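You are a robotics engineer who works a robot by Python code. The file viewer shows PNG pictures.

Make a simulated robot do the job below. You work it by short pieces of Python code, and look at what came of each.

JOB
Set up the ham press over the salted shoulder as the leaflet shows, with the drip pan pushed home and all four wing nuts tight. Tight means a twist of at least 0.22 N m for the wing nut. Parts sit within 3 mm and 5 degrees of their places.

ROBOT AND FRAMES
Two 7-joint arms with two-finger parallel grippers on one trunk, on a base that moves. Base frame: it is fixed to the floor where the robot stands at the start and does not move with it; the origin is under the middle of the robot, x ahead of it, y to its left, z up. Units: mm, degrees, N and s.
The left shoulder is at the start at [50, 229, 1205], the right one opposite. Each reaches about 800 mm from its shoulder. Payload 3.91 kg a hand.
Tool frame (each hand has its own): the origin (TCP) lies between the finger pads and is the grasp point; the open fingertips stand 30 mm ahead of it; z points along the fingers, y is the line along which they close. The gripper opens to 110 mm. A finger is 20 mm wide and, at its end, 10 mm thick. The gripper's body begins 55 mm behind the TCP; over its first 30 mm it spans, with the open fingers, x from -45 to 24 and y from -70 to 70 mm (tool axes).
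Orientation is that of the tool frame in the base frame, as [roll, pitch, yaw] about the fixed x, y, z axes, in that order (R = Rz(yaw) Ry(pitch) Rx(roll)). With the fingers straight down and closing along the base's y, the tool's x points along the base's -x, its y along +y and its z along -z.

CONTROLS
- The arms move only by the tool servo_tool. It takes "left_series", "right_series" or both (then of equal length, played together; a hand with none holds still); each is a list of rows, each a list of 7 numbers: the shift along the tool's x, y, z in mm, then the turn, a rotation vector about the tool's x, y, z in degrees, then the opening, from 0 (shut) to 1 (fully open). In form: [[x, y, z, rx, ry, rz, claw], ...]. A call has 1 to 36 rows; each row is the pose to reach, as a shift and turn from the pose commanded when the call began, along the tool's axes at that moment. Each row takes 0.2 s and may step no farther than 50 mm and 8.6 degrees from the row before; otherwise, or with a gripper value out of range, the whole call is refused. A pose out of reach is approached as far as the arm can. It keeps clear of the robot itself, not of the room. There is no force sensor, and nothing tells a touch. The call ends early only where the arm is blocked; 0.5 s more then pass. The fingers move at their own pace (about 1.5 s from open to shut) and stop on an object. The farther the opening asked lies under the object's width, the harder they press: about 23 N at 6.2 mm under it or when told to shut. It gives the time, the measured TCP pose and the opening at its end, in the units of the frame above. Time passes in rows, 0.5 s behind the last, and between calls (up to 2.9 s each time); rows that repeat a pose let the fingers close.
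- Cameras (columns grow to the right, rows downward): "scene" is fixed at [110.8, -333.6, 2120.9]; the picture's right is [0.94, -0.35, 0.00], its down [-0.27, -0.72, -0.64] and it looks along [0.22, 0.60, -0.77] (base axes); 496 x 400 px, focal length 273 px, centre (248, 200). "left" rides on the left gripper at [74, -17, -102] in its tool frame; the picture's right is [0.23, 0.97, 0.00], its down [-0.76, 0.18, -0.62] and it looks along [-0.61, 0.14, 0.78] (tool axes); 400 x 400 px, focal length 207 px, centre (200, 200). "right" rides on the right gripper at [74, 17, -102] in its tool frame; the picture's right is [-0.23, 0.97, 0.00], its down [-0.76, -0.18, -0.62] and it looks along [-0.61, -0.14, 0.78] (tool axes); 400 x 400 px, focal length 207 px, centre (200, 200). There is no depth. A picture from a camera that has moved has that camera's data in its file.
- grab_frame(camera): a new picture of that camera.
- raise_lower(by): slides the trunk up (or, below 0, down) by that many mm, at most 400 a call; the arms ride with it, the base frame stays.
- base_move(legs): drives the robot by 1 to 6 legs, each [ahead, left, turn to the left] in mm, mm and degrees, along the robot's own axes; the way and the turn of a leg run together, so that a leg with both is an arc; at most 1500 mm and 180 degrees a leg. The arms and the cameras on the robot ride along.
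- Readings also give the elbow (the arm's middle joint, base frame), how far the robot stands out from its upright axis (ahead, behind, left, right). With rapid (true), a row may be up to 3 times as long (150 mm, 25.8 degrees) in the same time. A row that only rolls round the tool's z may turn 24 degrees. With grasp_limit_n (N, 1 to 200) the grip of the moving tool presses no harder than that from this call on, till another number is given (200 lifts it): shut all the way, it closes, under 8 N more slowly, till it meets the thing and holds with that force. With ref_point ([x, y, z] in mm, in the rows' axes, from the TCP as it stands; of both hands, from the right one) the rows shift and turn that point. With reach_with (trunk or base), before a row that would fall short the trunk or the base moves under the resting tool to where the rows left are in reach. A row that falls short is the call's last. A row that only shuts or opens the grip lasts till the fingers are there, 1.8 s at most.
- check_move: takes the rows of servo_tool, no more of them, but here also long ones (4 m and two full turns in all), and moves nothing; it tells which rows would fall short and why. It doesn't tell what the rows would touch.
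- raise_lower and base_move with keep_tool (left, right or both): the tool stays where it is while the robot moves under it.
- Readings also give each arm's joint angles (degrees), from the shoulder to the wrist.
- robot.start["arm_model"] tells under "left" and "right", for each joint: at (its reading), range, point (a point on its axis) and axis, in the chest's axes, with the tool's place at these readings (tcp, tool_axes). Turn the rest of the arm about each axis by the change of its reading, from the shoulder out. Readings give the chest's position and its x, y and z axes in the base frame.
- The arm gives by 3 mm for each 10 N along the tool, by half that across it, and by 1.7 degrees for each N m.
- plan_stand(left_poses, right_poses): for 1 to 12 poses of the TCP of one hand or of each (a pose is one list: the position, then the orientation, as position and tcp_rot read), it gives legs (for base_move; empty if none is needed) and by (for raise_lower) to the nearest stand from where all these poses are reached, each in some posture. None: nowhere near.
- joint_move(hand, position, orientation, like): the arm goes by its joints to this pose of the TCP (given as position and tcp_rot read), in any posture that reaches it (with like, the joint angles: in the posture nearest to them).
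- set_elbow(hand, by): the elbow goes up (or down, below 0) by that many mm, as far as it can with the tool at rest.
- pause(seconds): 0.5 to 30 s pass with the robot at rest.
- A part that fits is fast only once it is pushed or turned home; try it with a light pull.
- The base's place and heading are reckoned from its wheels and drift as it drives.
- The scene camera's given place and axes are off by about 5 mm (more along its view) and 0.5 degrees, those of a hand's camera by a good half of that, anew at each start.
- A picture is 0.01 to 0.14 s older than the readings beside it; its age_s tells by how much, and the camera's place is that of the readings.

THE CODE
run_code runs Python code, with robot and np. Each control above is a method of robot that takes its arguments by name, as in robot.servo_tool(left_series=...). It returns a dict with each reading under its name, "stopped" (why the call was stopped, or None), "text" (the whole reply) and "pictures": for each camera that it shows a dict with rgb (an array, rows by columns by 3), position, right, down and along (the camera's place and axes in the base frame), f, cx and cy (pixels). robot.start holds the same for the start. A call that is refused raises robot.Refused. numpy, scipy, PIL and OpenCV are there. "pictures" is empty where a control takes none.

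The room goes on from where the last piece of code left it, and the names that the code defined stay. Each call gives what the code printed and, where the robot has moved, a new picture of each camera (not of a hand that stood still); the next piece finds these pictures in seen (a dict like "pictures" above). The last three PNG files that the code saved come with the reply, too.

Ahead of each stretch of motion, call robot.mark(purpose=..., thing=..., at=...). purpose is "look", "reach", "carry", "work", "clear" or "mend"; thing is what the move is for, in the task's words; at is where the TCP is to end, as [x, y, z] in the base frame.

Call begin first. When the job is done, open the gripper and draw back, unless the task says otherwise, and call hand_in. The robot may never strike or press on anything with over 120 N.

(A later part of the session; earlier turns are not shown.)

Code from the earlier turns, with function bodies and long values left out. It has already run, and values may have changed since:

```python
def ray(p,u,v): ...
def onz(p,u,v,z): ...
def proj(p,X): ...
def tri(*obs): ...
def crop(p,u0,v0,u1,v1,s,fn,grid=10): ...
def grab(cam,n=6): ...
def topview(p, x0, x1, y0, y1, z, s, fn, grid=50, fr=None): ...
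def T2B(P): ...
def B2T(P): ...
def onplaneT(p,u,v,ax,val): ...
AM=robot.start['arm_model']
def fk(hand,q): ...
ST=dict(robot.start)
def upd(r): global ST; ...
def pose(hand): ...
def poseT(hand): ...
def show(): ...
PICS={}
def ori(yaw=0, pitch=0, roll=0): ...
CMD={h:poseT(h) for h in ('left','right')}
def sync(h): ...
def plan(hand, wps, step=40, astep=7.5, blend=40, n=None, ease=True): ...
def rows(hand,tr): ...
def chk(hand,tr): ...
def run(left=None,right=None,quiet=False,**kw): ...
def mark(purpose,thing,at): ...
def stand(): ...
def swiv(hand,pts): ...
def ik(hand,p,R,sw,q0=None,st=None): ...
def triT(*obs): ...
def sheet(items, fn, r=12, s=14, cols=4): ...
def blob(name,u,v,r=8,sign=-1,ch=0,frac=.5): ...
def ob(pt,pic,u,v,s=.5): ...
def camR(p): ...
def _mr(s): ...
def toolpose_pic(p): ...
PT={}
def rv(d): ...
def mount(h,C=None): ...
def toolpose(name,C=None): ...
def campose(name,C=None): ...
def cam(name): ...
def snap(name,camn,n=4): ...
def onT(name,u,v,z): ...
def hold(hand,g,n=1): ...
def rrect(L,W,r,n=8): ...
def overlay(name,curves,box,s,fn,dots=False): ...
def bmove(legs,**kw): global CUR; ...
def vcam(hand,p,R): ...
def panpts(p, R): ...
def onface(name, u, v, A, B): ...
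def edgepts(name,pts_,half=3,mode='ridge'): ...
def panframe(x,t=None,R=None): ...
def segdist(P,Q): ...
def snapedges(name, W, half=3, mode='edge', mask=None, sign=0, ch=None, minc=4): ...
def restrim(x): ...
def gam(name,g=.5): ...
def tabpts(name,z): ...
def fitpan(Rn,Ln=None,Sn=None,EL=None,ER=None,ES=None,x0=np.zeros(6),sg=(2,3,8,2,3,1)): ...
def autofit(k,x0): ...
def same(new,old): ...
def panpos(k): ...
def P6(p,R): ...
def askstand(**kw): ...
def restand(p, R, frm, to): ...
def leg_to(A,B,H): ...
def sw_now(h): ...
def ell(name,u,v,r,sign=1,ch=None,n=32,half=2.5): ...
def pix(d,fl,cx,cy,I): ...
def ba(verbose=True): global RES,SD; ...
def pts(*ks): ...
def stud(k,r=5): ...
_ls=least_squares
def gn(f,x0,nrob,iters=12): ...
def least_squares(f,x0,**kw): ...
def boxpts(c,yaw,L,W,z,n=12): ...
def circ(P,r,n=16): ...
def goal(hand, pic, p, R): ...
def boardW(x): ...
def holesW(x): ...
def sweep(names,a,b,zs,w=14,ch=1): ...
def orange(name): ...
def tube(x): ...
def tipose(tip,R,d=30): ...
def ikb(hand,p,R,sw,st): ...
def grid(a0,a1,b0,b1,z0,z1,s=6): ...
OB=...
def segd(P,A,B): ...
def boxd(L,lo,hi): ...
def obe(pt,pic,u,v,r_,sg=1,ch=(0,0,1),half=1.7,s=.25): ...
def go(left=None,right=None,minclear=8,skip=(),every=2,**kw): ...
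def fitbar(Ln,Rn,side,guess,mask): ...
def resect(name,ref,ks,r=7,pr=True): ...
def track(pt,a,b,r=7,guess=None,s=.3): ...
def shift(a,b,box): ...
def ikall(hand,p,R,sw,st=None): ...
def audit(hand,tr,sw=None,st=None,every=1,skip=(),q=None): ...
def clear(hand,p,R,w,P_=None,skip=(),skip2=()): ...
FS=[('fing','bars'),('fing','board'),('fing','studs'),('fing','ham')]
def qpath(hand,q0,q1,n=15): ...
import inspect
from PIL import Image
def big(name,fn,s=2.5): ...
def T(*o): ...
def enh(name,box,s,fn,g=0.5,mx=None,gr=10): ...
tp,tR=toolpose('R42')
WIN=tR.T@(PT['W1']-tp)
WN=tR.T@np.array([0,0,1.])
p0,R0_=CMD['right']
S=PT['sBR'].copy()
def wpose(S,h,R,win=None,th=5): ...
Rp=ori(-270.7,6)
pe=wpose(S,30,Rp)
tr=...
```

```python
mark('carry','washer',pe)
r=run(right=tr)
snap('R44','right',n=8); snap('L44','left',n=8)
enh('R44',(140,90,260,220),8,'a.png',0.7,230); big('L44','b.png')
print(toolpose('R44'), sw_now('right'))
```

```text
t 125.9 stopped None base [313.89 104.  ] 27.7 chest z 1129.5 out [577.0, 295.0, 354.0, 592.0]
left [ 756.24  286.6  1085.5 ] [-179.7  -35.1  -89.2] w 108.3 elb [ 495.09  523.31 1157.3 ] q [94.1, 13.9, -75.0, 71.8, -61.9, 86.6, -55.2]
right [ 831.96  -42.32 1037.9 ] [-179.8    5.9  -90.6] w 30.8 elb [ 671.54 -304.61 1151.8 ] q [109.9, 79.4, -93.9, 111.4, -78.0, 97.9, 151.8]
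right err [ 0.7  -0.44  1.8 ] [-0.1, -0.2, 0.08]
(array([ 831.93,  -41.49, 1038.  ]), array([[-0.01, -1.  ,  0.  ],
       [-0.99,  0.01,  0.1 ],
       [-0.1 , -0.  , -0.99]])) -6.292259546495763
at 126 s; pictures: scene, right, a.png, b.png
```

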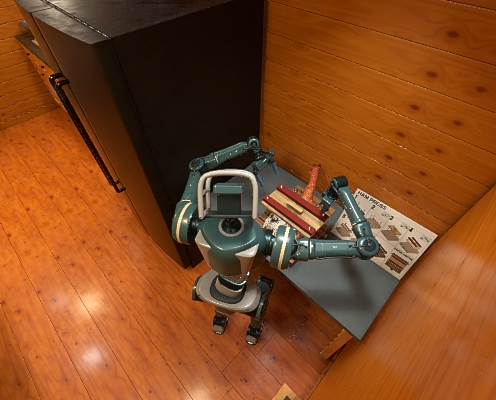

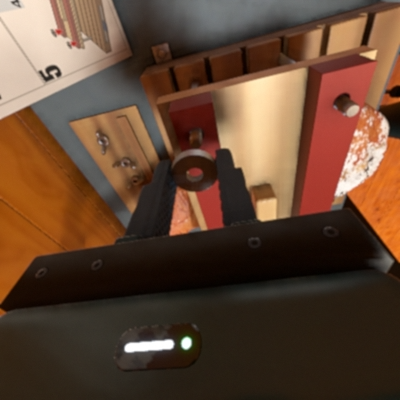

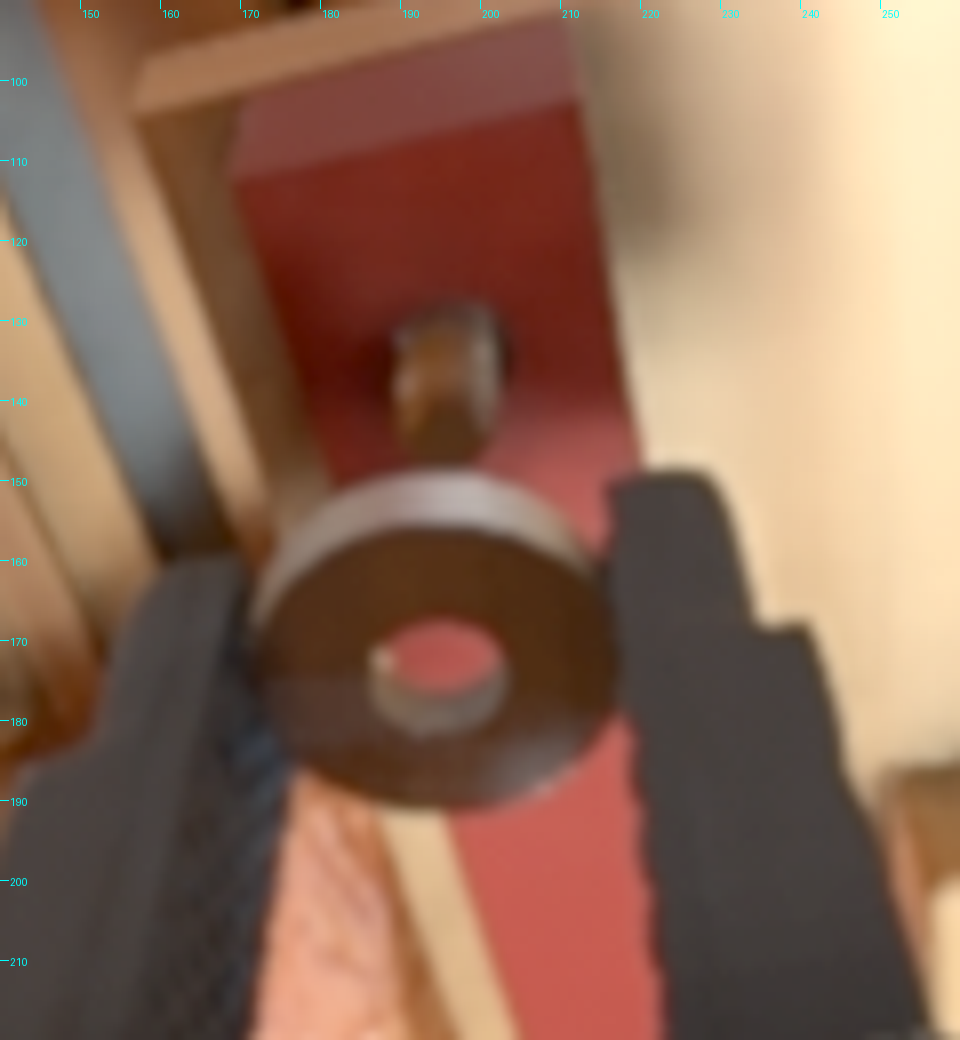

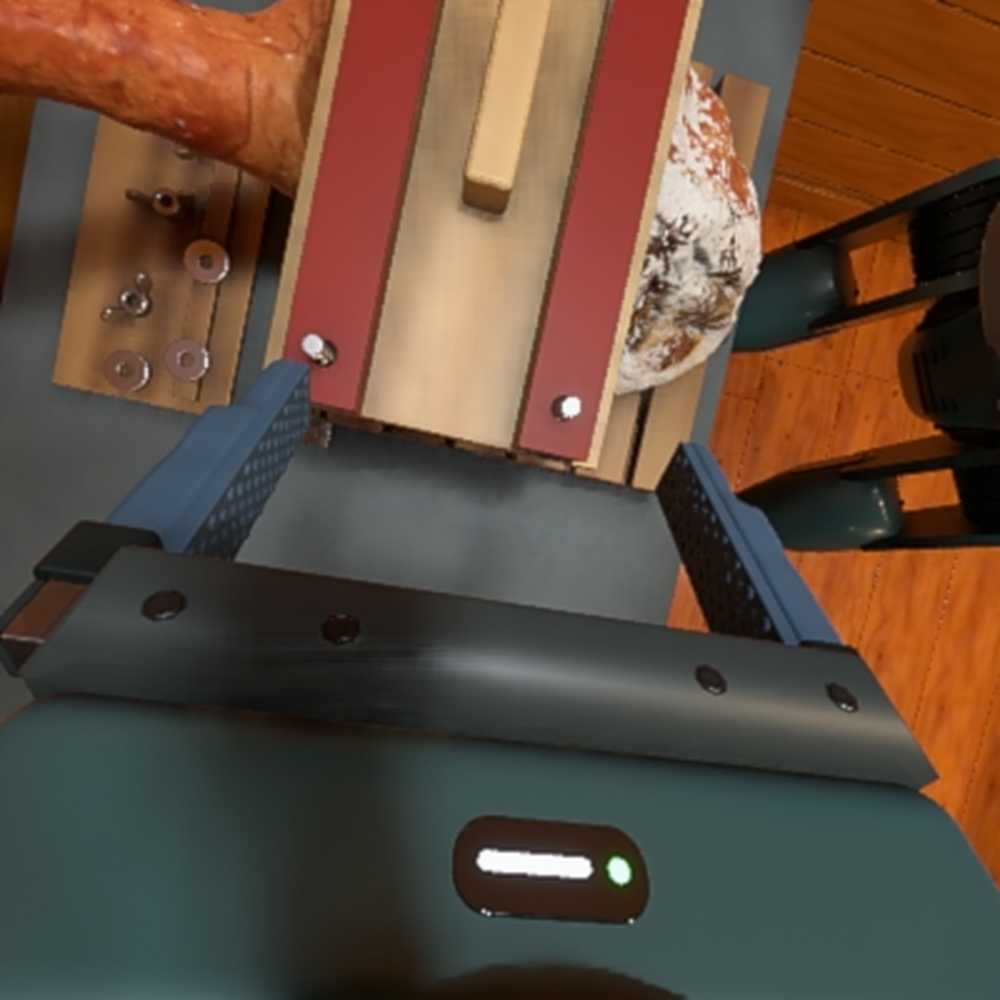

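```python
from scipy.ndimage import map_coordinates, gaussian_filter
def projm(c,X):
    X=np.atleast_2d(X)-np.array(c['position']); d=X@np.array(c['along'])
    return np.stack([c['cx']+c['f']*(X@np.array(c['right']))/d, c['cy']+c['f']*(X@np.array(c['down']))/d],1)
print(projm(cam('R44'),PT['sBR']),proj(cam('R44'),PT['sBR']))
def ring(P,n,r,ang,ref):
    n=n/np.linalg.norm(n); e1=ref-n*(ref@n); e1/=np.linalg.norm(e1); e2=np.cross(n,e1)
    a=np.radians(ang); return P+r*(np.outer(np.cos(a),e1)+np.outer(np.sin(a),e2))
PIXOFF=0.5
def edge_pts(name,uv,nrm,half=2.0,minmag=4):
    im=np.sqrt(PICS[name]['rgb'].astype(float)/255)*255
    ts=np.arange(-half-0.5,half+0.51,0.125); out=[];w=[]
    for p,nn in zip(uv,nrm):
        q=p[None]+ts[:,None]*nn[None]
        tang=np.array([-nn[1],nn[0]])
        v=0
        for dt in (-0.6,0,0.6):
            qq=q+dt*tang
            v=v+np.stack([map_coordinates(im[...,k],[qq[:,1]-PIXOFF,qq[:,0]-PIXOFF],order=3,mode='nearest') for k in range(3)],1)/3
        v=v**2/255
        g=np.linalg.norm(v[8:]-v[:-8],axis=1); tt=ts[4:-4]
        i=int(np.argmax(g))
        if i==0 or i==len(g)-1 or g[i]<minmag: out.append(p); w.append(0); continue
        d=0.5*(g[i-1]-g[i+1])/(g[i-1]-2*g[i]+g[i+1]-1e-9)
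        out.append(p+nn*(tt[i]+d*0.125)); w.append(min(1,g[i]/15))
    return np.array(out),np.array(w)
import dis
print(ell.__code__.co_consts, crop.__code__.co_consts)
```

```text
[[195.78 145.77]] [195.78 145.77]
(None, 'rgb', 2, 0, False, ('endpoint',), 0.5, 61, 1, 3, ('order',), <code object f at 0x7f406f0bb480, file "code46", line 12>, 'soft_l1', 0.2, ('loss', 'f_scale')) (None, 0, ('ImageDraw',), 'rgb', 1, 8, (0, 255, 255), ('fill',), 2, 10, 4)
at 126 s; pictures: none, as the robot has not moved
```

```python
def toolcam(name):
    c=cam(name); tp,tR=toolpose(name)
    return dict(position=tR.T@(np.array(c['position'])-tp),right=tR.T@np.array(c['right']),down=tR.T@np.array(c['down']),along=tR.T@np.array(c['along']),f=c['f'],cx=c['cx'],cy=c['cy'])
def fitcurves(name,c,model,x0,prior,it=4,half=2.0,pr=True):
    # model(x)-> list of Nx3 curves ; prior: list of (idx,val,sig)
    x=np.array(x0,float)
    for k in range(it):
        cs=model(x); uv=[projm(c,C) for C in cs]
        nr=[]
        for u in uv:
            t=np.gradient(u,axis=0); t/=np.linalg.norm(t,axis=1)[:,None]; nr.append(np.stack([t[:,1],-t[:,0]],1))
        U=np.vstack(uv);N=np.vstack(nr)
        E,w=edge_pts(name,U,N,half=half if k<2 else min(half,1.3))
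        def f(x):
            u=np.vstack([projm(c,C) for C in model(x)])
            return np.r_[((u-E)*N).sum(1)*w/0.3,[(x[i]-v)/s for i,v,s in prior]]
        s=_ls(f,x,loss='soft_l1'); x=s.x
    J=s.jac; sd=np.sqrt(np.diag(np.linalg.pinv(J.T@J)))
    res=f(x)[:len(w)]*0.3
    if pr: print('fit',np.round(x,2),'sd',np.round(sd,2),'rms',round(float(np.sqrt((res**2).sum()/max(1,(w**2).sum()))),2),'n',int((w>0).sum()),'/',len(w))
    return x,E[w>0],np.vstack([projm(c,C) for C in model(x)])
def showfit(name,E,U,box,s,fn,g=0.7,mx=230):
    from PIL import ImageDraw
    a=(np.clip(PICS[name]['rgb'].astype(float)/mx,0,1)**g*255).astype(np.uint8)
    im=Image.fromarray(a).crop(box).resize(((box[2]-box[0])*s,(box[3]-box[1])*s),Image.BICUBIC); d=ImageDraw.Draw(im)
    for P_,col in ((E,(255,255,0)),(U,(0,255,255))):
        for u,v in P_:
            x=(u-box[0])*s;y=(v-box[1])*s; d.ellipse([x-1.5,y-1.5,x+1.5,y+1.5],fill=col)
    im.save(fn)
ex=np.array([1.,0,0])
def wmodel(x):
    P=x[:3]; n=np.array([x[3],x[4],-1.]); n/=np.linalg.norm(n); ro,ri,th=x[5:8]
    return [ring(P,n,ro,np.arange(-55,56,6.),ex),ring(P,n,ro,np.arange(120,241,6.),ex),ring(P-n*th,n,ro,np.arange(-50,51,6.),ex),
            ring(P,n,ri,np.arange(0,360,12.),ex),ring(P-n*th,n,ri,np.arange(125,236,12.),ex)]
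ct=toolcam('R44')
x,E,U=fitcurves('R44',ct,wmodel,[0.9,0.1,17.2,-0.05,0,16,5.8,6],[(5,16,.05),(4,0,.02)])
showfit('R44',E,U,(160,135,230,205),13,'a.png')
WF44=x
ct=toolcam('R43')
x,E,U=fitcurves('R43',ct,wmodel,[0.9,0.1,17.2,-0.1,0,16,5.8,6],[(5,16,.05),(4,0,.02)])
showfit('R43',E,U,(160,135,230,205),13,'b.png',0.6,140)
```

```text
fit [-1.01 -0.53 19.88 -0.12  0.01 16.    6.1   6.9 ] sd [0.53 0.17 0.91 0.01 0.01 0.05 0.06 0.24] rms 0.3 n 97 / 97
fit [ 1.09  0.01 16.55 -0.13  0.02 16.    5.2   5.62] sd [0.71 0.22 1.21 0.02 0.01 0.05 0.06 0.27] rms 0.27 n 92 / 97
at 126 s; pictures: a.png, b.png
```

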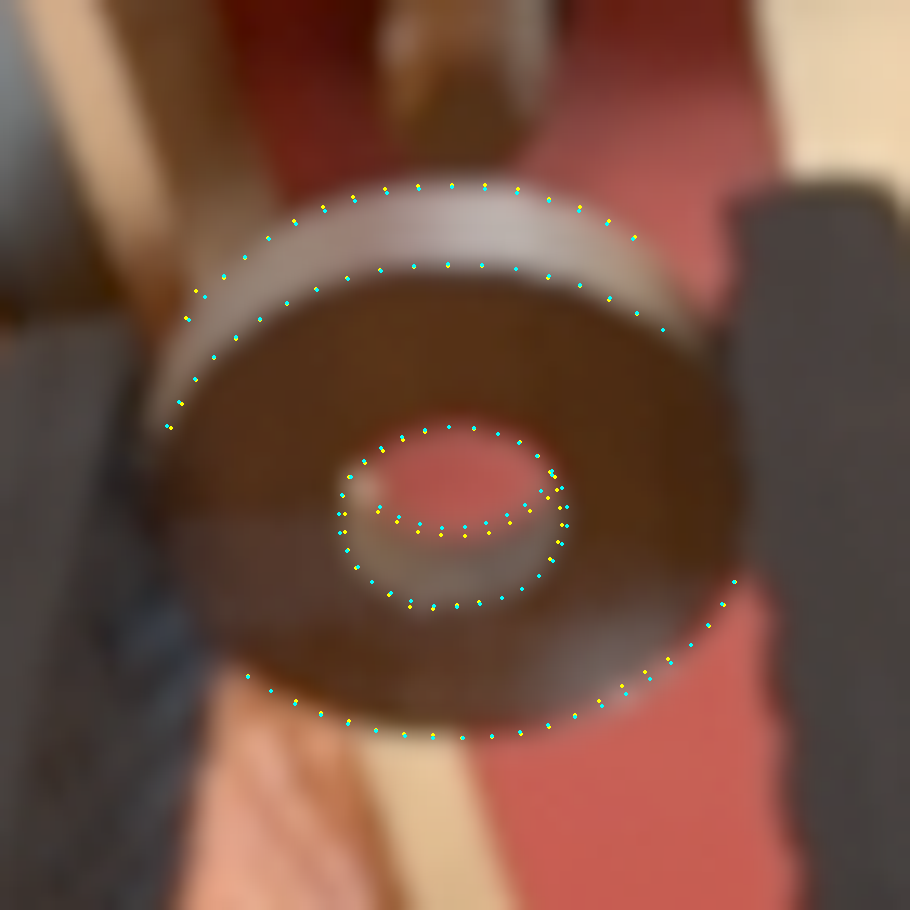

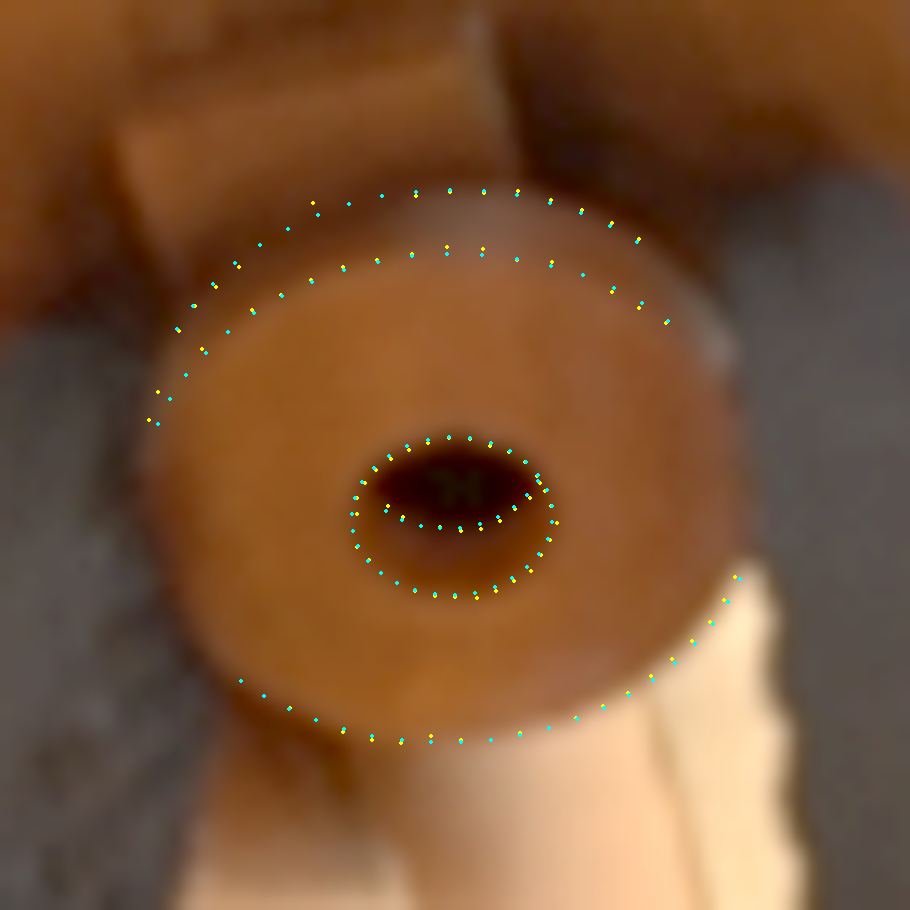

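```python
GAM=2.2
def edge_pts(name,uv,nrm,half=2.0,minmag=3):
    im=PICS[name]['rgb'].astype(float)/255
    ts=np.arange(-half-0.5,half+0.51,0.125); out=[];w=[]
    for p,nn in zip(uv,nrm):
        q=p[None]+ts[:,None]*nn[None]
        tang=np.array([-nn[1],nn[0]])
        v=0
        for dt in (-0.6,0,0.6):
            qq=q+dt*tang
            v=v+np.stack([map_coordinates(im[...,k],[qq[:,1]-PIXOFF,qq[:,0]-PIXOFF],order=3,mode='nearest') for k in range(3)],1)/3
        v=np.clip(v,0,1); vl=v**GAM
        g=np.linalg.norm(vl[8:]-vl[:-8],axis=1); tt=ts[4:-4]
        g0=np.linalg.norm(v[8:]-v[:-8],axis=1)*255
        i=int(np.argmax(g))
        if i==0 or i==len(g)-1 or g0[i]<minmag: out.append(p); w.append(0); continue
        d=0.5*(g[i-1]-g[i+1])/(g[i-1]-2*g[i]+g[i+1]-1e-12)
        out.append(p+nn*(tt[i]+d*0.125)); w.append(min(1,g0[i]/15))
    return np.array(out),np.array(w)
for GAM in (1.0,2.2,3.0):
    print(GAM)
    x,E,U=fitcurves('R44',toolcam('R44'),wmodel,[0.9,0.1,17.2,-0.1,0,16,5.8,6],[(5,16,.05),(4,0,.02)])
    x,E,U=fitcurves('R43',toolcam('R43'),wmodel,[0.9,0.1,17.2,-0.1,0,16,5.8,6],[(5,16,.05),(4,0,.02)])
GAM=2.2
```

```text
1.0
fit [-1.04 -0.53 19.93 -0.12  0.01 16.    6.11  6.91] sd [0.53 0.17 0.91 0.01 0.01 0.05 0.06 0.25] rms 0.31 n 97 / 97
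fit [ 1.16  0.02 16.45 -0.13  0.03 16.    5.2   5.59] sd [0.71 0.22 1.2  0.02 0.01 0.05 0.06 0.27] rms 0.26 n 92 / 97
2.2
fit [-0.16 -0.3  18.42 -0.11  0.01 16.    5.68  6.22] sd [0.51 0.16 0.87 0.01 0.01 0.05 0.06 0.19] rms 0.18 n 95 / 97
fit [ 0.33 -0.11 17.78 -0.11  0.01 16.    5.48  5.44] sd [0.65 0.19 1.1  0.01 0.01 0.05 0.06 0.25] rms 0.18 n 90 / 97
3.0
fit [ 0.49 -0.14 17.29 -0.12  0.01 16.    5.48  5.94] sd [0.53 0.16 0.9  0.01 0.01 0.05 0.06 0.19] rms 0.25 n 97 / 97
fit [-0.21 -0.22 18.64 -0.1  -0.   16.    5.63  5.48] sd [0.68 0.2  1.15 0.02 0.01 0.05 0.06 0.27] rms 0.16 n 86 / 97
at 126 s; pictures: none, as the robot has not moved
```

```python
WIN=np.array([0.1,-0.2,18.1])
ez=np.array([0,0,1.])
def studcurves(S,r=5,zb=967.5):
    return [ring(S,ez,r,np.arange(0,360,15.),ex),ring(np.array([S[0],S[1],zb]),ez,r,np.arange(0,360,15.),ex)]
c=cam('R44')
U=np.vstack([projm(c,C) for C in studcurves(PT['sBR'])])
showfit('R44',np.zeros((0,2)),U,(175,118,215,158),22,'a.png',0.8,150)
U=np.vstack([projm(c,C) for C in studcurves(PT['sFR'])])
showfit('R44',np.zeros((0,2)),U,(325,85,370,125),22,'b.png',1,255)
```

```text
at 126 s; pictures: a.png, b.png
```

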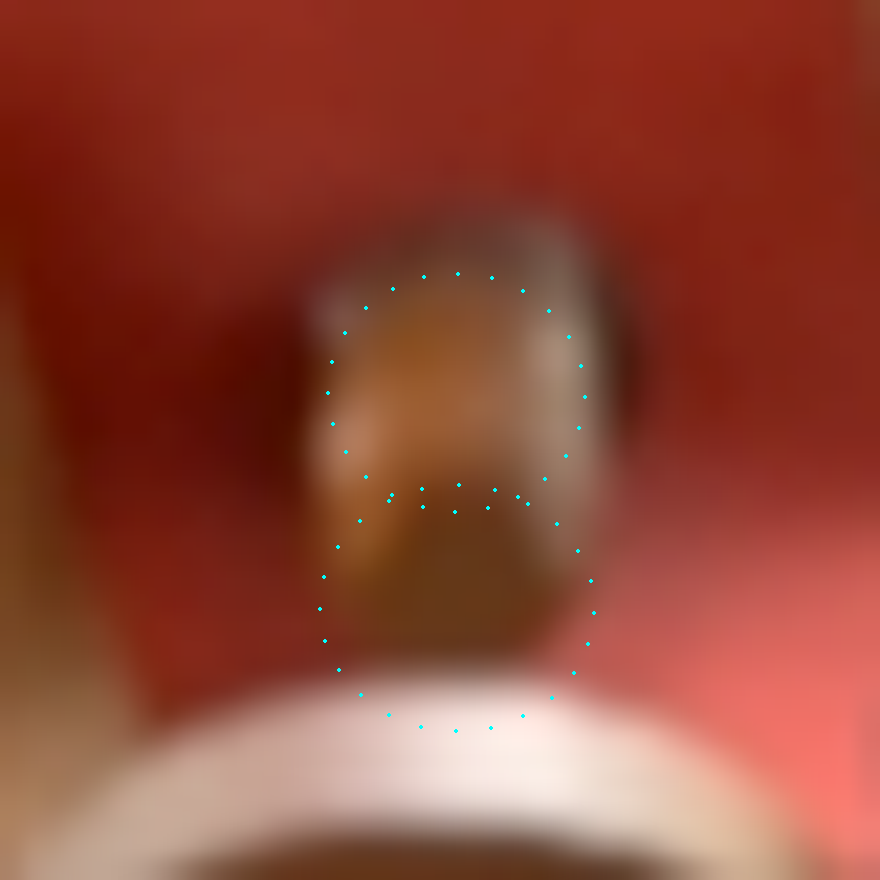

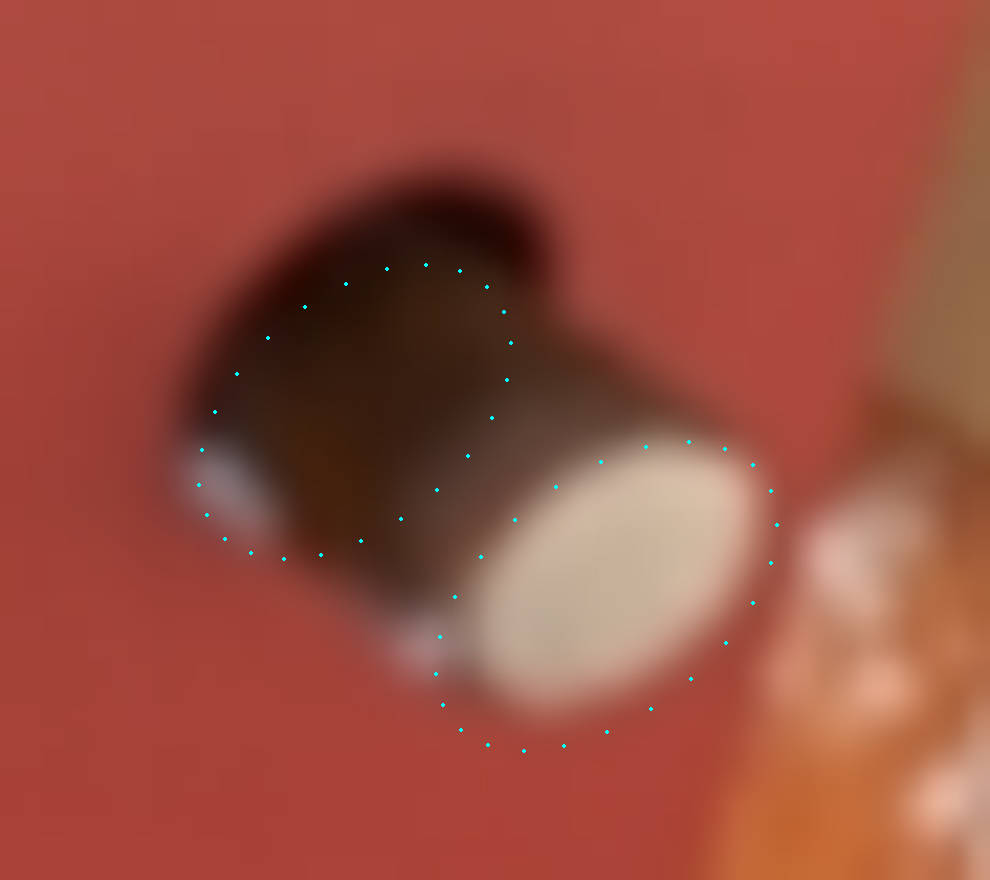

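```python
ob('sBR','R44',195.7,144.7,.4); ob('sFR','R44',353.1,111.0,.3)
ob('sBL','L44',*ell('L44',125,138,3.5,sign=-1)[0][:2],.3) if False else None
ba(False); print(PT['sBR'],PT['sFR'])
S=onT('R44',195.7,144.7,PT['sBR'][2]); print(S)
pe=wpose(S,3,Rp,th=6)
pc,Rc=goal('right','R44',pe,Rp); print(pe,pc)
tr=plan('right',[(pc,Rc,0.)],step=14)
mark('carry','washer',pc)
r=run(right=tr)
snap('R45','right',n=8)
tp,tR=toolpose('R45'); print(tp, tp+tR@WIN-[0,0,6]-S)
U=np.vstack([projm(cam('R45'),C) for C in studcurves(S,4.2)])
showfit('R45',np.zeros((0,2)),U,(150,110,240,200),11,'a.png',0.7,200)
```

```text
cost 44.2 rms 0.4470011752378752 bad []
[831.18 -41.26 983.73] [714.91 -39.9  983.74]
[831.2  -41.35 983.73]
[ 830.98  -43.14 1010.74] [ 830.16  -43.98 1008.76]
t 127.2 stopped None base [313.89 104.  ] 27.7 chest z 1129.5 out [577.0, 295.0, 354.0, 594.0]
left [ 756.28  286.69 1085.4 ] [-179.7  -35.1  -89.2] w 108.3 elb [ 495.09  523.31 1157.3 ] q [94.1, 13.9, -75.0, 71.8, -61.9, 86.6, -55.2]
right [ 830.19  -44.04 1010.1 ] [-179.8    5.9  -90.5] w 30.8 elb [ 669.   -309.72 1145.1 ] q [106.8, 81.0, -95.3, 113.1, -80.3, 94.1, 151.2]
right err [ 0.02 -0.06  1.34] [-0.21, -0.38, 0.29]
[ 830.2   -43.18 1009.97] [-0.73 -0.08  2.22]
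at 127 s; pictures: scene, right, a.png
```

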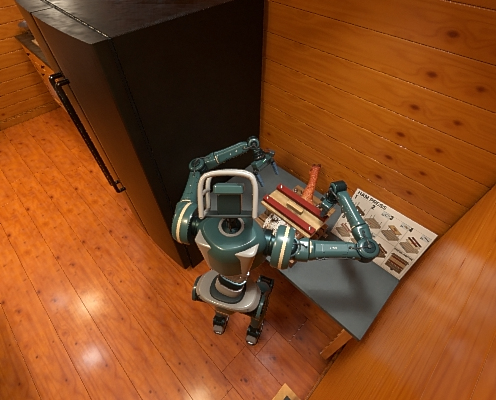

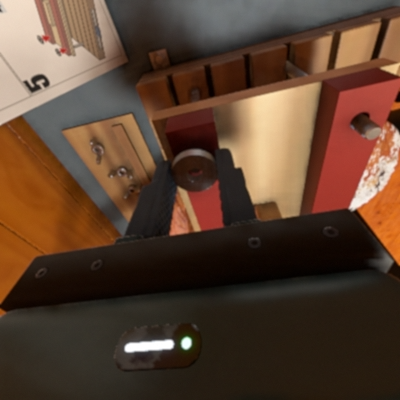

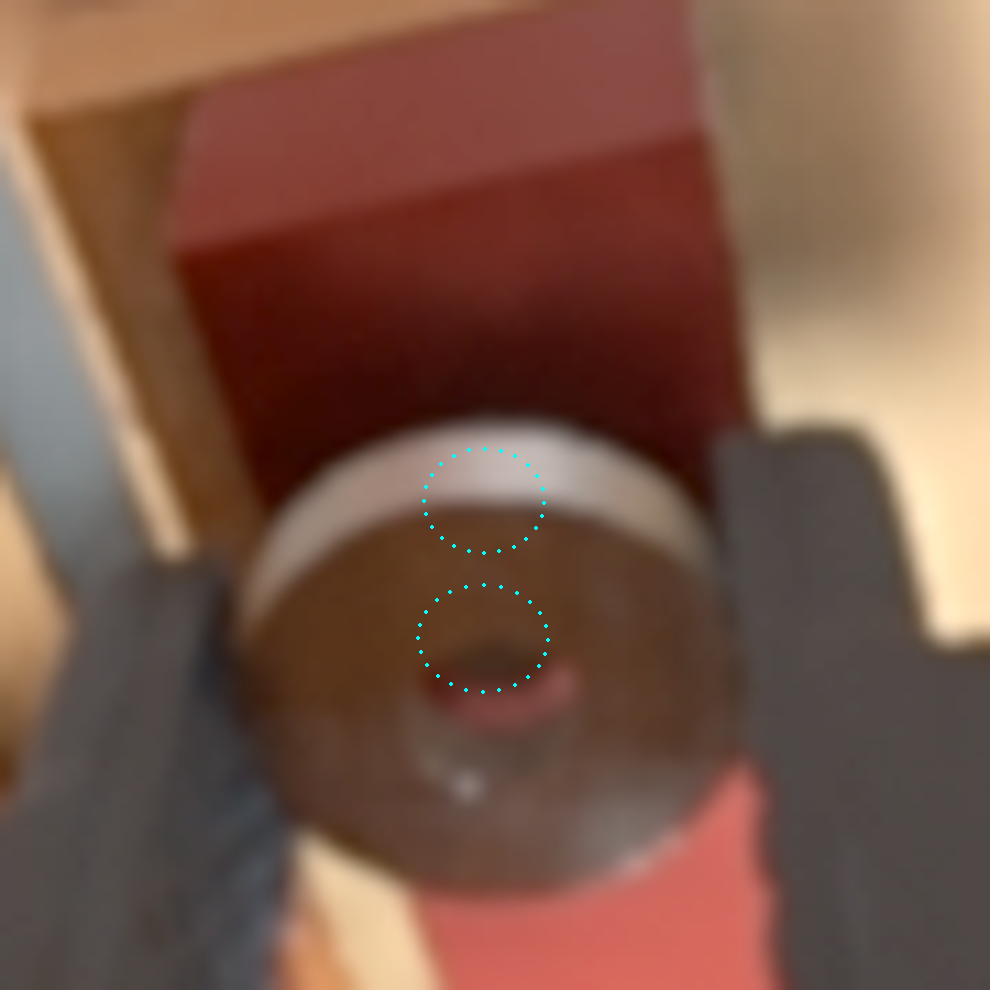

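```python
p,Rq=CMD['right']
tr=[(p+[0.7,0,-1.2],Rq,0.),(p+[0.7,0,-3.5],Rq,0.),(p+[0.7,0,-7],Rq,0.),(p+[0.7,0,-10.5],Rq,0.)]
mark('carry','washer',tr[-1][0])
r=run(right=tr)
snap('R46','right',n=8)
tp,tR=toolpose('R46'); print(tp, tp+tR@WIN-[0,0,6]-S)
U=np.vstack([projm(cam('R46'),C) for C in studcurves(S,4.2)[:1]])
showfit('R46',np.zeros((0,2)),U,(150,120,240,210),11,'a.png',0.7,200)
```

```text
t 128.4 stopped None base [313.89 104.  ] 27.7 chest z 1129.5 out [577.0, 295.0, 354.0, 594.0]
left [ 756.19  286.73 1085.5 ] [-179.7  -35.1  -89.2] w 108.3 elb [ 495.09  523.31 1157.3 ] q [94.1, 13.9, -75.0, 71.8, -61.9, 86.6, -55.2]
right [ 829.88  -44.23 1000.3 ] [179.7   6.3 -91. ] w 30.8 elb [ 665.4  -313.02 1146.8 ] q [105.5, 81.4, -95.8, 113.2, -80.8, 92.4, 151.2]
right err [-0.98 -0.25  2.04] [0.2, 0.11, -0.16]
[ 830.    -43.59 1000.11] [-1.05 -0.38 -7.63]
at 128 s; pictures: scene, right, a.png
```

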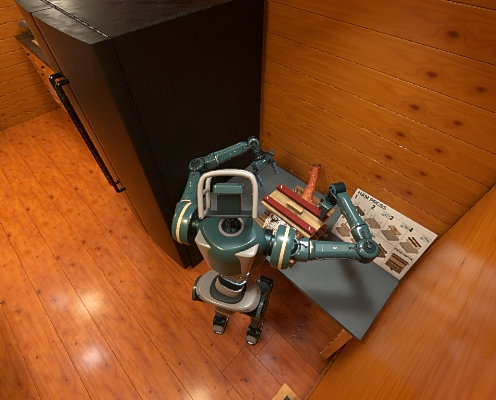

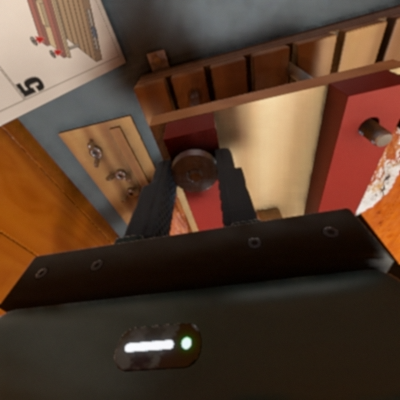

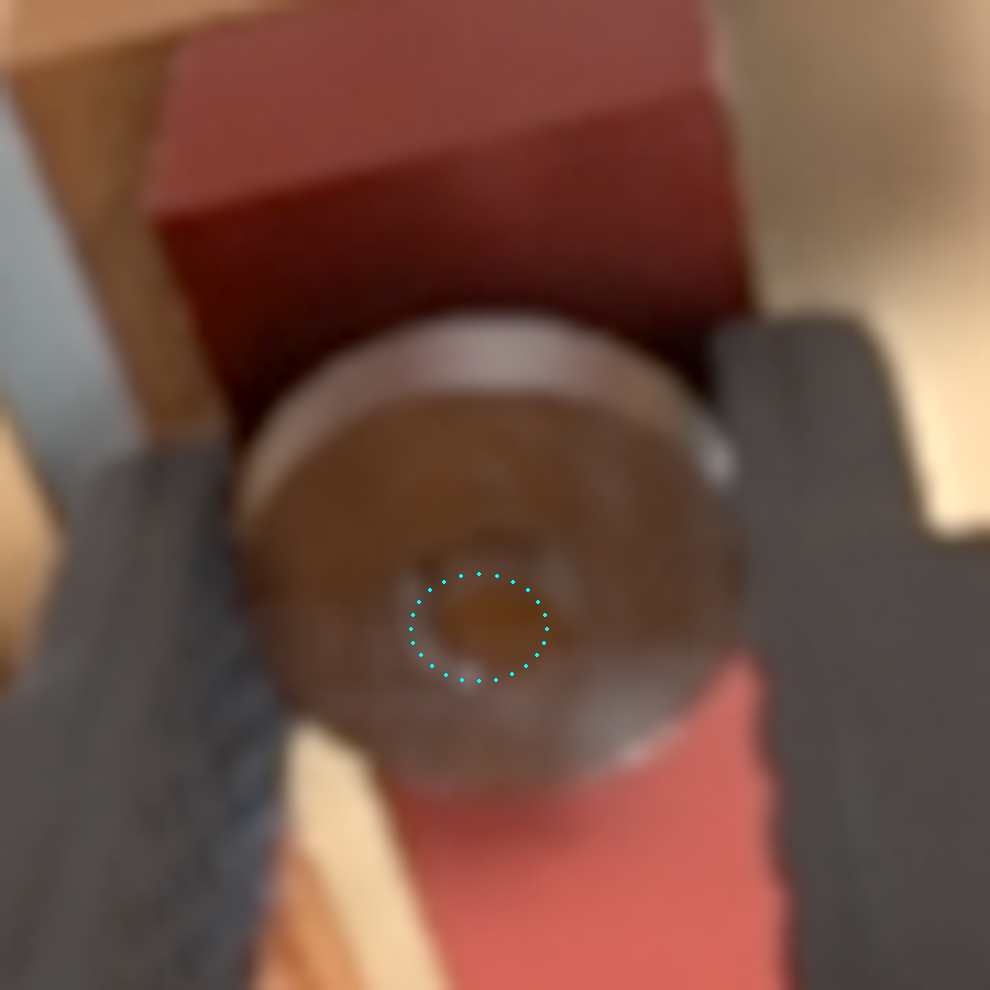

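```python
print(stand(), ST if len(str(ST))<600 else len(ST))
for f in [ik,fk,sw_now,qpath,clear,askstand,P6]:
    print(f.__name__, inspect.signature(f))
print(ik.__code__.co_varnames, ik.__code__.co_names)
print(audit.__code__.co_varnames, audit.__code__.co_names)
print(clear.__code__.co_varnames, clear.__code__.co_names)
print({k:v.shape if hasattr(v,'shape') else type(v) for k,v in OB.items()})
print(AM['left']['range'] if 'left' in AM else AM.keys())
dis.dis(audit)
```

```text
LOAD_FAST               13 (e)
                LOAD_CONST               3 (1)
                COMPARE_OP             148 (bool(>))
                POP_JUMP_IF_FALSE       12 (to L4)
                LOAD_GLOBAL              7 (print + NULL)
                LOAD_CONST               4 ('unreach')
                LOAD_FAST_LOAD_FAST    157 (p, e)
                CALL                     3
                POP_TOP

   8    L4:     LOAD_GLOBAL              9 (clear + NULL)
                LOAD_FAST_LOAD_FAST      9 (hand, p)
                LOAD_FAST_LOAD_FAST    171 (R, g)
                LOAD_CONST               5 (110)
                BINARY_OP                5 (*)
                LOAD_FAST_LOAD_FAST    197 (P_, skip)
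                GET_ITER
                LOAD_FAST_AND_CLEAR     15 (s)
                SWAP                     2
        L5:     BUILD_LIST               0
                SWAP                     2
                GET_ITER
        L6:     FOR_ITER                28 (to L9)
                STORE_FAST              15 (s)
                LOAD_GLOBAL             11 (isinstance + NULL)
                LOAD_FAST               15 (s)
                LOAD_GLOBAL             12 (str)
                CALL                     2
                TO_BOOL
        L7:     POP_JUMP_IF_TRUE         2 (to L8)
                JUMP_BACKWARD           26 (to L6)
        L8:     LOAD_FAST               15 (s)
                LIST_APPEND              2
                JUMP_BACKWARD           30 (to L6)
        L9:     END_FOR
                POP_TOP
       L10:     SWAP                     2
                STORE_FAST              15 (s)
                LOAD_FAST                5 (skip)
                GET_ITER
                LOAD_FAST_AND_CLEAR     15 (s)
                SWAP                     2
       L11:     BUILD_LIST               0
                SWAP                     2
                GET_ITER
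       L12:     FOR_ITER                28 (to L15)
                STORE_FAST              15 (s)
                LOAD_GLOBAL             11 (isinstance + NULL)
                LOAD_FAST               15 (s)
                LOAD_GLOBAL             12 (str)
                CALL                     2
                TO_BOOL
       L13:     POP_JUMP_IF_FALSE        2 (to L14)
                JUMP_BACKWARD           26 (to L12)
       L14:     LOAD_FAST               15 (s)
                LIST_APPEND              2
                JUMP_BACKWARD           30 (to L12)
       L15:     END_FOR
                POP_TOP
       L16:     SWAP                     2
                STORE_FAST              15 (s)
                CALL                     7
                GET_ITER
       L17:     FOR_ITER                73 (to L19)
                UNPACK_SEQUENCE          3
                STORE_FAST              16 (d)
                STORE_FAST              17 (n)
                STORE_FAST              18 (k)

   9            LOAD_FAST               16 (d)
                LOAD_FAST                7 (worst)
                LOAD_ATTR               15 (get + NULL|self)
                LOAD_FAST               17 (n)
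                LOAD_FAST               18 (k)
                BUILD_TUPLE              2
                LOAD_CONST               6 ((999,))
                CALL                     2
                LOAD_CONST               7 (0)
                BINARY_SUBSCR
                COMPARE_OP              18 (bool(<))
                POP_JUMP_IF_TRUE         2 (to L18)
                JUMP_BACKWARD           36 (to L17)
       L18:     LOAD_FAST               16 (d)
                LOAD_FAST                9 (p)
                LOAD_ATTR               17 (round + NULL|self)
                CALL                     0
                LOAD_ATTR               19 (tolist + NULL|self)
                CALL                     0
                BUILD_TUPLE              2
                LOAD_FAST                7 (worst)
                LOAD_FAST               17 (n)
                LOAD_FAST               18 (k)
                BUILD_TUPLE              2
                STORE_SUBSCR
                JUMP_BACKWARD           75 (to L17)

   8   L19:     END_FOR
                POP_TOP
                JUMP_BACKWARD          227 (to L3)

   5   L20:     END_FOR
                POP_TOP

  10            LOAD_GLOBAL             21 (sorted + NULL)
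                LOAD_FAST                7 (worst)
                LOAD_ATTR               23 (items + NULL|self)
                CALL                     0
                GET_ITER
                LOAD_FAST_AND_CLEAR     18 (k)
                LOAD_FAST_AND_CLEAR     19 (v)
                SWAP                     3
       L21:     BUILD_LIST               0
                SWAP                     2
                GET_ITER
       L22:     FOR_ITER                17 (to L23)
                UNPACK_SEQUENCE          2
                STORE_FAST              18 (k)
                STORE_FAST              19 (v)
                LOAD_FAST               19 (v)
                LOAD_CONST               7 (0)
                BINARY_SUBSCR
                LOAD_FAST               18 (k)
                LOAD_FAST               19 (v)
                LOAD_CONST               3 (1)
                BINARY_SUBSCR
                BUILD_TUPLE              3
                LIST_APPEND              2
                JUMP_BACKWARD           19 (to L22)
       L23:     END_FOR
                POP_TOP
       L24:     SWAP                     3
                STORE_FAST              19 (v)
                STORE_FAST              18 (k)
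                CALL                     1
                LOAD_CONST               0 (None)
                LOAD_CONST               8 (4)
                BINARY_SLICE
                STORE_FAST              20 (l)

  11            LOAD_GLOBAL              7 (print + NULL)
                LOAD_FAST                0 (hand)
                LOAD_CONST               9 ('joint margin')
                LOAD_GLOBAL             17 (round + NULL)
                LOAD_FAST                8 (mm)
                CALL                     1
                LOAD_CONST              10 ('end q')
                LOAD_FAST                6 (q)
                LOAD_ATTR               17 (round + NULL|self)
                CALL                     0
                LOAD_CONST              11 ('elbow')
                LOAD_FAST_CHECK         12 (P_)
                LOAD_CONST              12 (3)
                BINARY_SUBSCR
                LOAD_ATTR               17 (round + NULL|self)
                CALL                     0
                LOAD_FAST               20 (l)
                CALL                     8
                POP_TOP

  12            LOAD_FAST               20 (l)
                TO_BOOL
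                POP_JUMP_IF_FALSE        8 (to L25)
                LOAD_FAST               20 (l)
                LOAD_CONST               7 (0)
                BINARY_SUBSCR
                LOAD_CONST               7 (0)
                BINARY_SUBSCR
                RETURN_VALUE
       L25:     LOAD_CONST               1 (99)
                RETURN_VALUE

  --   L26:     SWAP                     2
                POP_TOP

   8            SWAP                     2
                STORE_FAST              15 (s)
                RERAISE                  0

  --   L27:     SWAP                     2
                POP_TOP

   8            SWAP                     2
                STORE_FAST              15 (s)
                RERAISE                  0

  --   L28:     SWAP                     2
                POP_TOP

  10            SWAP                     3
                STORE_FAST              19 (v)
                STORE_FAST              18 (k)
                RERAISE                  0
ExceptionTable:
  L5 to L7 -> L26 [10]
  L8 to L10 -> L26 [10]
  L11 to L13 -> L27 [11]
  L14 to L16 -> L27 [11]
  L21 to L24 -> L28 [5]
at 128 s; pictures: none, as the robot has not moved
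```

```python
print(stand())
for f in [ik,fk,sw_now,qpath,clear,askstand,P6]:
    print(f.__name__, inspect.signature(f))
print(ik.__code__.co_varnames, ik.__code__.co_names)
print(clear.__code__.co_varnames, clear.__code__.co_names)
print({k:v.shape if hasattr(v,'shape') else type(v) for k,v in OB.items()})
print(robot.start['arm_model']['left']['range'],robot.start['arm_model']['right']['range'])
p,R_=CMD['left']; o=ik('left',p,R_,sw_now('left'),None,stand()); print(o)
print(sw_now('left'))
```

```text
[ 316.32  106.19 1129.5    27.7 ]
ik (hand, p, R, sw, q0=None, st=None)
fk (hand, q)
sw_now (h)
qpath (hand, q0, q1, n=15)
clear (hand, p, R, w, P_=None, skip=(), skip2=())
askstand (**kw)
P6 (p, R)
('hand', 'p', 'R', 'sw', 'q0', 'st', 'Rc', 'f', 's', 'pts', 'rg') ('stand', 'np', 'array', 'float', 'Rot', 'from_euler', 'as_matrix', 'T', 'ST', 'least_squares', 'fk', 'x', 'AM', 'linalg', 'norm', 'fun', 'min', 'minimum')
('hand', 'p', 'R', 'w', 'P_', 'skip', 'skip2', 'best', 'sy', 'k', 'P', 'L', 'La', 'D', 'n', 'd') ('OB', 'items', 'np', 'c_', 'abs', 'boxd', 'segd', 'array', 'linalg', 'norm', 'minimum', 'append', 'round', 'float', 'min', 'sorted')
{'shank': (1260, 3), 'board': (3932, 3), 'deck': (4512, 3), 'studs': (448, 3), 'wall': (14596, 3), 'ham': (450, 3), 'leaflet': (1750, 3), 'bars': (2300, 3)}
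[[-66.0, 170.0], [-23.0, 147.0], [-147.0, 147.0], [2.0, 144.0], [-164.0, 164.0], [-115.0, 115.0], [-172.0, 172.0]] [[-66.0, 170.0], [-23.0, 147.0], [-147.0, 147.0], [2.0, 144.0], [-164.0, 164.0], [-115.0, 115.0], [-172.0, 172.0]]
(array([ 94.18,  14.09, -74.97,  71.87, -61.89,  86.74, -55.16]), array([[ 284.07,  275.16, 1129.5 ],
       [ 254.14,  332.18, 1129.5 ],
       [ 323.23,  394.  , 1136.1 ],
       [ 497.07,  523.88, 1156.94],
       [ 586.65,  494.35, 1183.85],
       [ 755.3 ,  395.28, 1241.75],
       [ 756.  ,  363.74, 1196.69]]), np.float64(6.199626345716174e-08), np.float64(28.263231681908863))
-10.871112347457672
at 128 s; pictures: none, as the robot has not moved
```

```python
Q0={'left':[70,40,-80,70,-80,70,100],'right':[85,55,-100,70,-83,70,100]}
def evalpose(hand,p,R,w,st,sws=(-30,-15,0,15,30),skip=(),pr=True,q0=None):
    out=[]
    for sw in sws:
        best=None
        for q7 in (100,-60):
            qq=list(q0 if q0 is not None else Q0[hand]); qq[6]=q7
            q,P_,e,m=ik(hand,p,R,sw,np.array(qq,float),st)
            if best is None or (e<1,m)>(best[2]<1,best[3]): best=(q,P_,e,m)
        q,P_,e,m=best
        cl=clear(hand,p,R,w,P_,[s for s in skip if isinstance(s,str)],[s for s in skip if not isinstance(s,str)])
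        out.append((sw,q,P_,e,m,cl))
        if pr: print('  sw',sw,'err',round(e,1),'marg',round(m),'q',q.round().astype(int).tolist(),'elb',P_[3].round().astype(int).tolist(),cl[:3])
    return out
def wgrasp(Wt,R,dz=22): # washer top centre dz mm ahead of the TCP
    return np.array(Wt)-R[:,2]*dz
for st in ([318,106,1130,-25],[318,106,1130,-32]):
    print('stand',st)
    for nm,Wt,R_ in [('W3',[976.6,241,781],ori(270,0)),('W4',[1022,259,771.5],ori(270,0)),('W2',[976,163.6,781],ori(270,25))]:
        print(nm); evalpose('left',wgrasp(Wt,R_),R_,46,st,sws=(-15,0,15))
```

```text
stand [318, 106, 1130, -25]
W3
  sw -15 err 0.0 marg 29 q [59, 48, -61, 65, -110, 86, 127] elb [728, 408, 1023] [(16, 'fore', 'bars'), (20, 'wrist', 'shank'), (27, 'fore', 'board')]
  sw 0 err 0.0 marg 37 q [70, 50, -82, 65, -98, 78, 129] elb [738, 412, 1060] [(20, 'wrist', 'shank'), (27, 'fore', 'bars'), (30, 'fing', 'deck')]
  sw 15 err 0.0 marg 42 q [82, 50, -105, 65, -86, 70, 130] elb [747, 406, 1097] [(20, 'wrist', 'shank'), (30, 'fing', 'deck'), (35, 'fore', 'shank')]
W4
  sw -15 err 0.0 marg 33 q [65, 41, -64, 43, -109, 82, 115] elb [745, 367, 1032] [(22, 'wrist', 'shank'), (23, 'fore', 'bars'), (28, 'body', 'wall')]
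  sw 0 err 0.0 marg 39 q [72, 42, -83, 43, -96, 76, 116] elb [752, 369, 1055] [(22, 'wrist', 'shank'), (28, 'body', 'wall'), (33, 'fore', 'bars')]
  sw 15 err 0.0 marg 41 q [79, 42, -102, 43, -82, 71, 116] elb [758, 366, 1079] [(22, 'wrist', 'shank'), (28, 'body', 'wall'), (37, 'fore', 'shank')]
W2
  sw -15 err 0.0 marg 45 q [56, 48, -59, 63, -90, 70, 120] elb [723, 411, 1015] [(13, 'fore', 'bars'), (18, 'fore', 'board'), (19, 'body', 'shank')]
  sw 0 err 0.0 marg 53 q [67, 50, -81, 63, -77, 62, 119] elb [734, 415, 1050] [(19, 'body', 'shank'), (21, 'body', 'deck'), (21, 'fore', 'bars')]
  sw 15 err 0.0 marg 44 q [79, 50, -103, 63, -62, 54, 116] elb [745, 409, 1085] [(19, 'body', 'shank'), (21, 'body', 'deck'), (29, 'fing', 'deck')]
stand [318, 106, 1130, -32]
W3
  sw -15 err 0.0 marg 29 q [47, 58, -49, 73, -111, 86, 130] elb [734, 417, 1019] [(18, 'fore', 'bars'), (20, 'wrist', 'shank'), (28, 'fore', 'board')]
  sw 0 err 0.0 marg 37 q [62, 62, -74, 73, -99, 78, 132] elb [746, 422, 1060] [(20, 'wrist', 'shank'), (30, 'fing', 'deck'), (30, 'fore', 'bars')]
  sw 15 err 0.0 marg 40 q [81, 62, -103, 73, -88, 69, 132] elb [757, 415, 1101] [(20, 'wrist', 'shank'), (30, 'fing', 'deck'), (35, 'fore', 'shank')]
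W4
  sw -15 err 0.0 marg 32 q [55, 53, -54, 55, -110, 83, 119] elb [752, 385, 1025] [(22, 'wrist', 'shank'), (28, 'body', 'wall'), (30, 'fore', 'bars')]
  sw 0 err 0.0 marg 38 q [66, 56, -76, 55, -97, 77, 120] elb [760, 389, 1055] [(22, 'wrist', 'shank'), (28, 'body', 'wall'), (37, 'fore', 'shank')]
  sw 15 err 0.0 marg 45 q [78, 56, -100, 55, -84, 70, 120] elb [769, 384, 1086] [(22, 'wrist', 'shank'), (28, 'body', 'wall'), (37, 'fore', 'shank')]
W2
  sw -15 err 0.0 marg 45 q [43, 58, -46, 71, -91, 70, 123] elb [728, 420, 1010] [(16, 'fore', 'bars'), (19, 'body', 'shank'), (19, 'fore', 'board')]
  sw 0 err 0.0 marg 50 q [58, 62, -71, 71, -79, 61, 122] elb [741, 425, 1050] [(19, 'body', 'shank'), (21, 'body', 'deck'), (25, 'fore', 'bars')]
  sw 15 err 0.0 marg 47 q [77, 63, -100, 71, -65, 53, 119] elb [754, 419, 1090] [(19, 'body', 'shank'), (21, 'body', 'deck'), (29, 'fing', 'deck')]
at 128 s; pictures: none, as the robot has not moved
```

```python
p,Rq=CMD['right']
trR=hold('right',0.45,1)+plan('right',[(p+[0,0,50],Rq,0.45),(np.array([790,-225,1075.]),ori(-270,0),0.45)],step=35,blend=40)
pl,Rl=CMD['left']
trL=plan('left',[(np.array([800,255,1075.]),ori(180,0),0.45)],step=35,astep=8.2)
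print(len(trR),len(trL))
audit('right',trR,skip=FS); audit('left',trL)
for H in (27.7,10,-10,-27):
    st=[317,108,1130,H]; print(H)
    evalpose('left',*trL[-1][:2],50,st,sws=(-10,10)); evalpose('right',*trR[-1][:2],50,st,sws=(-10,10))
print(chk('right',trR),chk('left',trL))
```

```text
10 14
right joint margin -77 end q [ 242.   70. -224.  110.  -74.  104.  124.] elbow [ 539. -370. 1186.] [(69, ('body', 'studs'), [831.0, -44.0, 998.0]), (78, ('elbow', 'wall'), [790.0, -225.0, 1075.0]), (83, ('body', 'bars'), [831.0, -44.0, 998.0]), (88, ('neck', 'studs'), [831.0, -44.0, 998.0])]
left joint margin 8 end q [ 98. -11. -73.  51. -94. 107.  35.] elbow [ 553.  402. 1178.] [(65, ('fing', 'studs'), [800.0, 255.0, 1075.0]), (77, ('fing', 'bars'), [800.0, 255.0, 1075.0]), (81, ('elbow', 'wall'), [759.0, 285.0, 1086.0]), (95, ('upper', 'wall'), [759.0, 285.0, 1086.0])]
27.7
  sw -10 err 0.0 marg 8 q [98, -11, -74, 51, -93, 107, 35] elb [553, 404, 1180] [(65, 'fing', 'studs'), (77, 'fing', 'bars'), (102, 'fing', 'board')]
  sw 10 err 0.0 marg 13 q [107, -10, -90, 51, -75, 98, 34] elb [544, 406, 1218] [(65, 'fing', 'studs'), (77, 'fing', 'bars'), (102, 'fing', 'board')]
  sw -10 err 0.0 marg 6 q [74, 107, -53, 110, -77, 109, 125] elb [548, -370, 1162] [(78, 'elbow', 'wall'), (92, 'upper', 'wall'), (105, 'fore', 'wall')]
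  sw 10 err 0.0 marg 22 q [45, 119, -37, 110, -67, 93, 120] elb [521, -357, 1239] [(91, 'elbow', 'wall'), (105, 'upper', 'wall'), (118, 'fore', 'wall')]
10
  sw -10 err 0.0 marg 7 q [97, 17, -74, 78, -87, 108, 52] elb [608, 466, 1170] [(65, 'fing', 'studs'), (77, 'fing', 'bars'), (102, 'fing', 'board')]
  sw 10 err 0.0 marg 19 q [109, 18, -94, 78, -72, 96, 50] elb [592, 469, 1229] [(65, 'fing', 'studs'), (77, 'fing', 'bars'), (102, 'fing', 'board')]
  sw -10 err 0.0 marg 6 q [108, 74, -87, 100, -81, 109, 127] elb [553, -380, 1164] [(68, 'elbow', 'wall'), (82, 'upper', 'wall'), (95, 'fore', 'wall')]
  sw 10 err 0.0 marg 6 q [151, 68, -141, 100, -69, 94, 123] elb [530, -373, 1236] [(75, 'elbow', 'wall'), (89, 'upper', 'wall'), (102, 'fore', 'wall')]
-10
  sw -10 err 0.0 marg 6 q [97, 48, -75, 100, -81, 109, 64] elb [660, 501, 1163] [(65, 'fing', 'studs'), (77, 'fing', 'bars'), (102, 'fing', 'board')]
  sw 10 err 0.0 marg 21 q [120, 48, -105, 100, -69, 94, 60] elb [636, 505, 1236] [(65, 'fing', 'studs'), (77, 'fing', 'bars'), (99, 'elbow', 'wall')]
  sw -10 err 0.0 marg 7 q [98, 41, -78, 80, -87, 108, 121] elb [535, -353, 1169] [(95, 'elbow', 'wall'), (109, 'upper', 'wall'), (122, 'fore', 'wall')]
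  sw 10 err 0.0 marg 19 q [115, 40, -104, 80, -72, 96, 118] elb [518, -349, 1229] [(99, 'elbow', 'wall'), (113, 'upper', 'wall'), (126, 'fore', 'wall')]
-27
  sw -10 err 0.0 marg 6 q [107, 76, -83, 115, -76, 109, 69] elb [681, 511, 1161] [(65, 'fing', 'studs'), (77, 'fing', 'bars'), (93, 'elbow', 'wall')]
  sw 10 err 0.0 marg 4 q [158, 68, -143, 115, -66, 93, 63] elb [649, 514, 1240] [(65, 'fing', 'studs'), (77, 'fing', 'bars'), (90, 'elbow', 'wall')]
  sw -10 err 0.0 marg 8 q [98, 11, -76, 55, -92, 107, 108] elb [510, -293, 1178] [(155, 'elbow', 'wall'), (168, 'fing', 'bars'), (169, 'upper', 'wall')]
  sw 10 err 0.0 marg 17 q [107, 12, -96, 55, -75, 98, 107] elb [500, -291, 1220] [(157, 'elbow', 'wall'), (168, 'fing', 'bars'), (171, 'upper', 'wall')]
every row is in reach every row is in reach
at 128 s; pictures: scene
```

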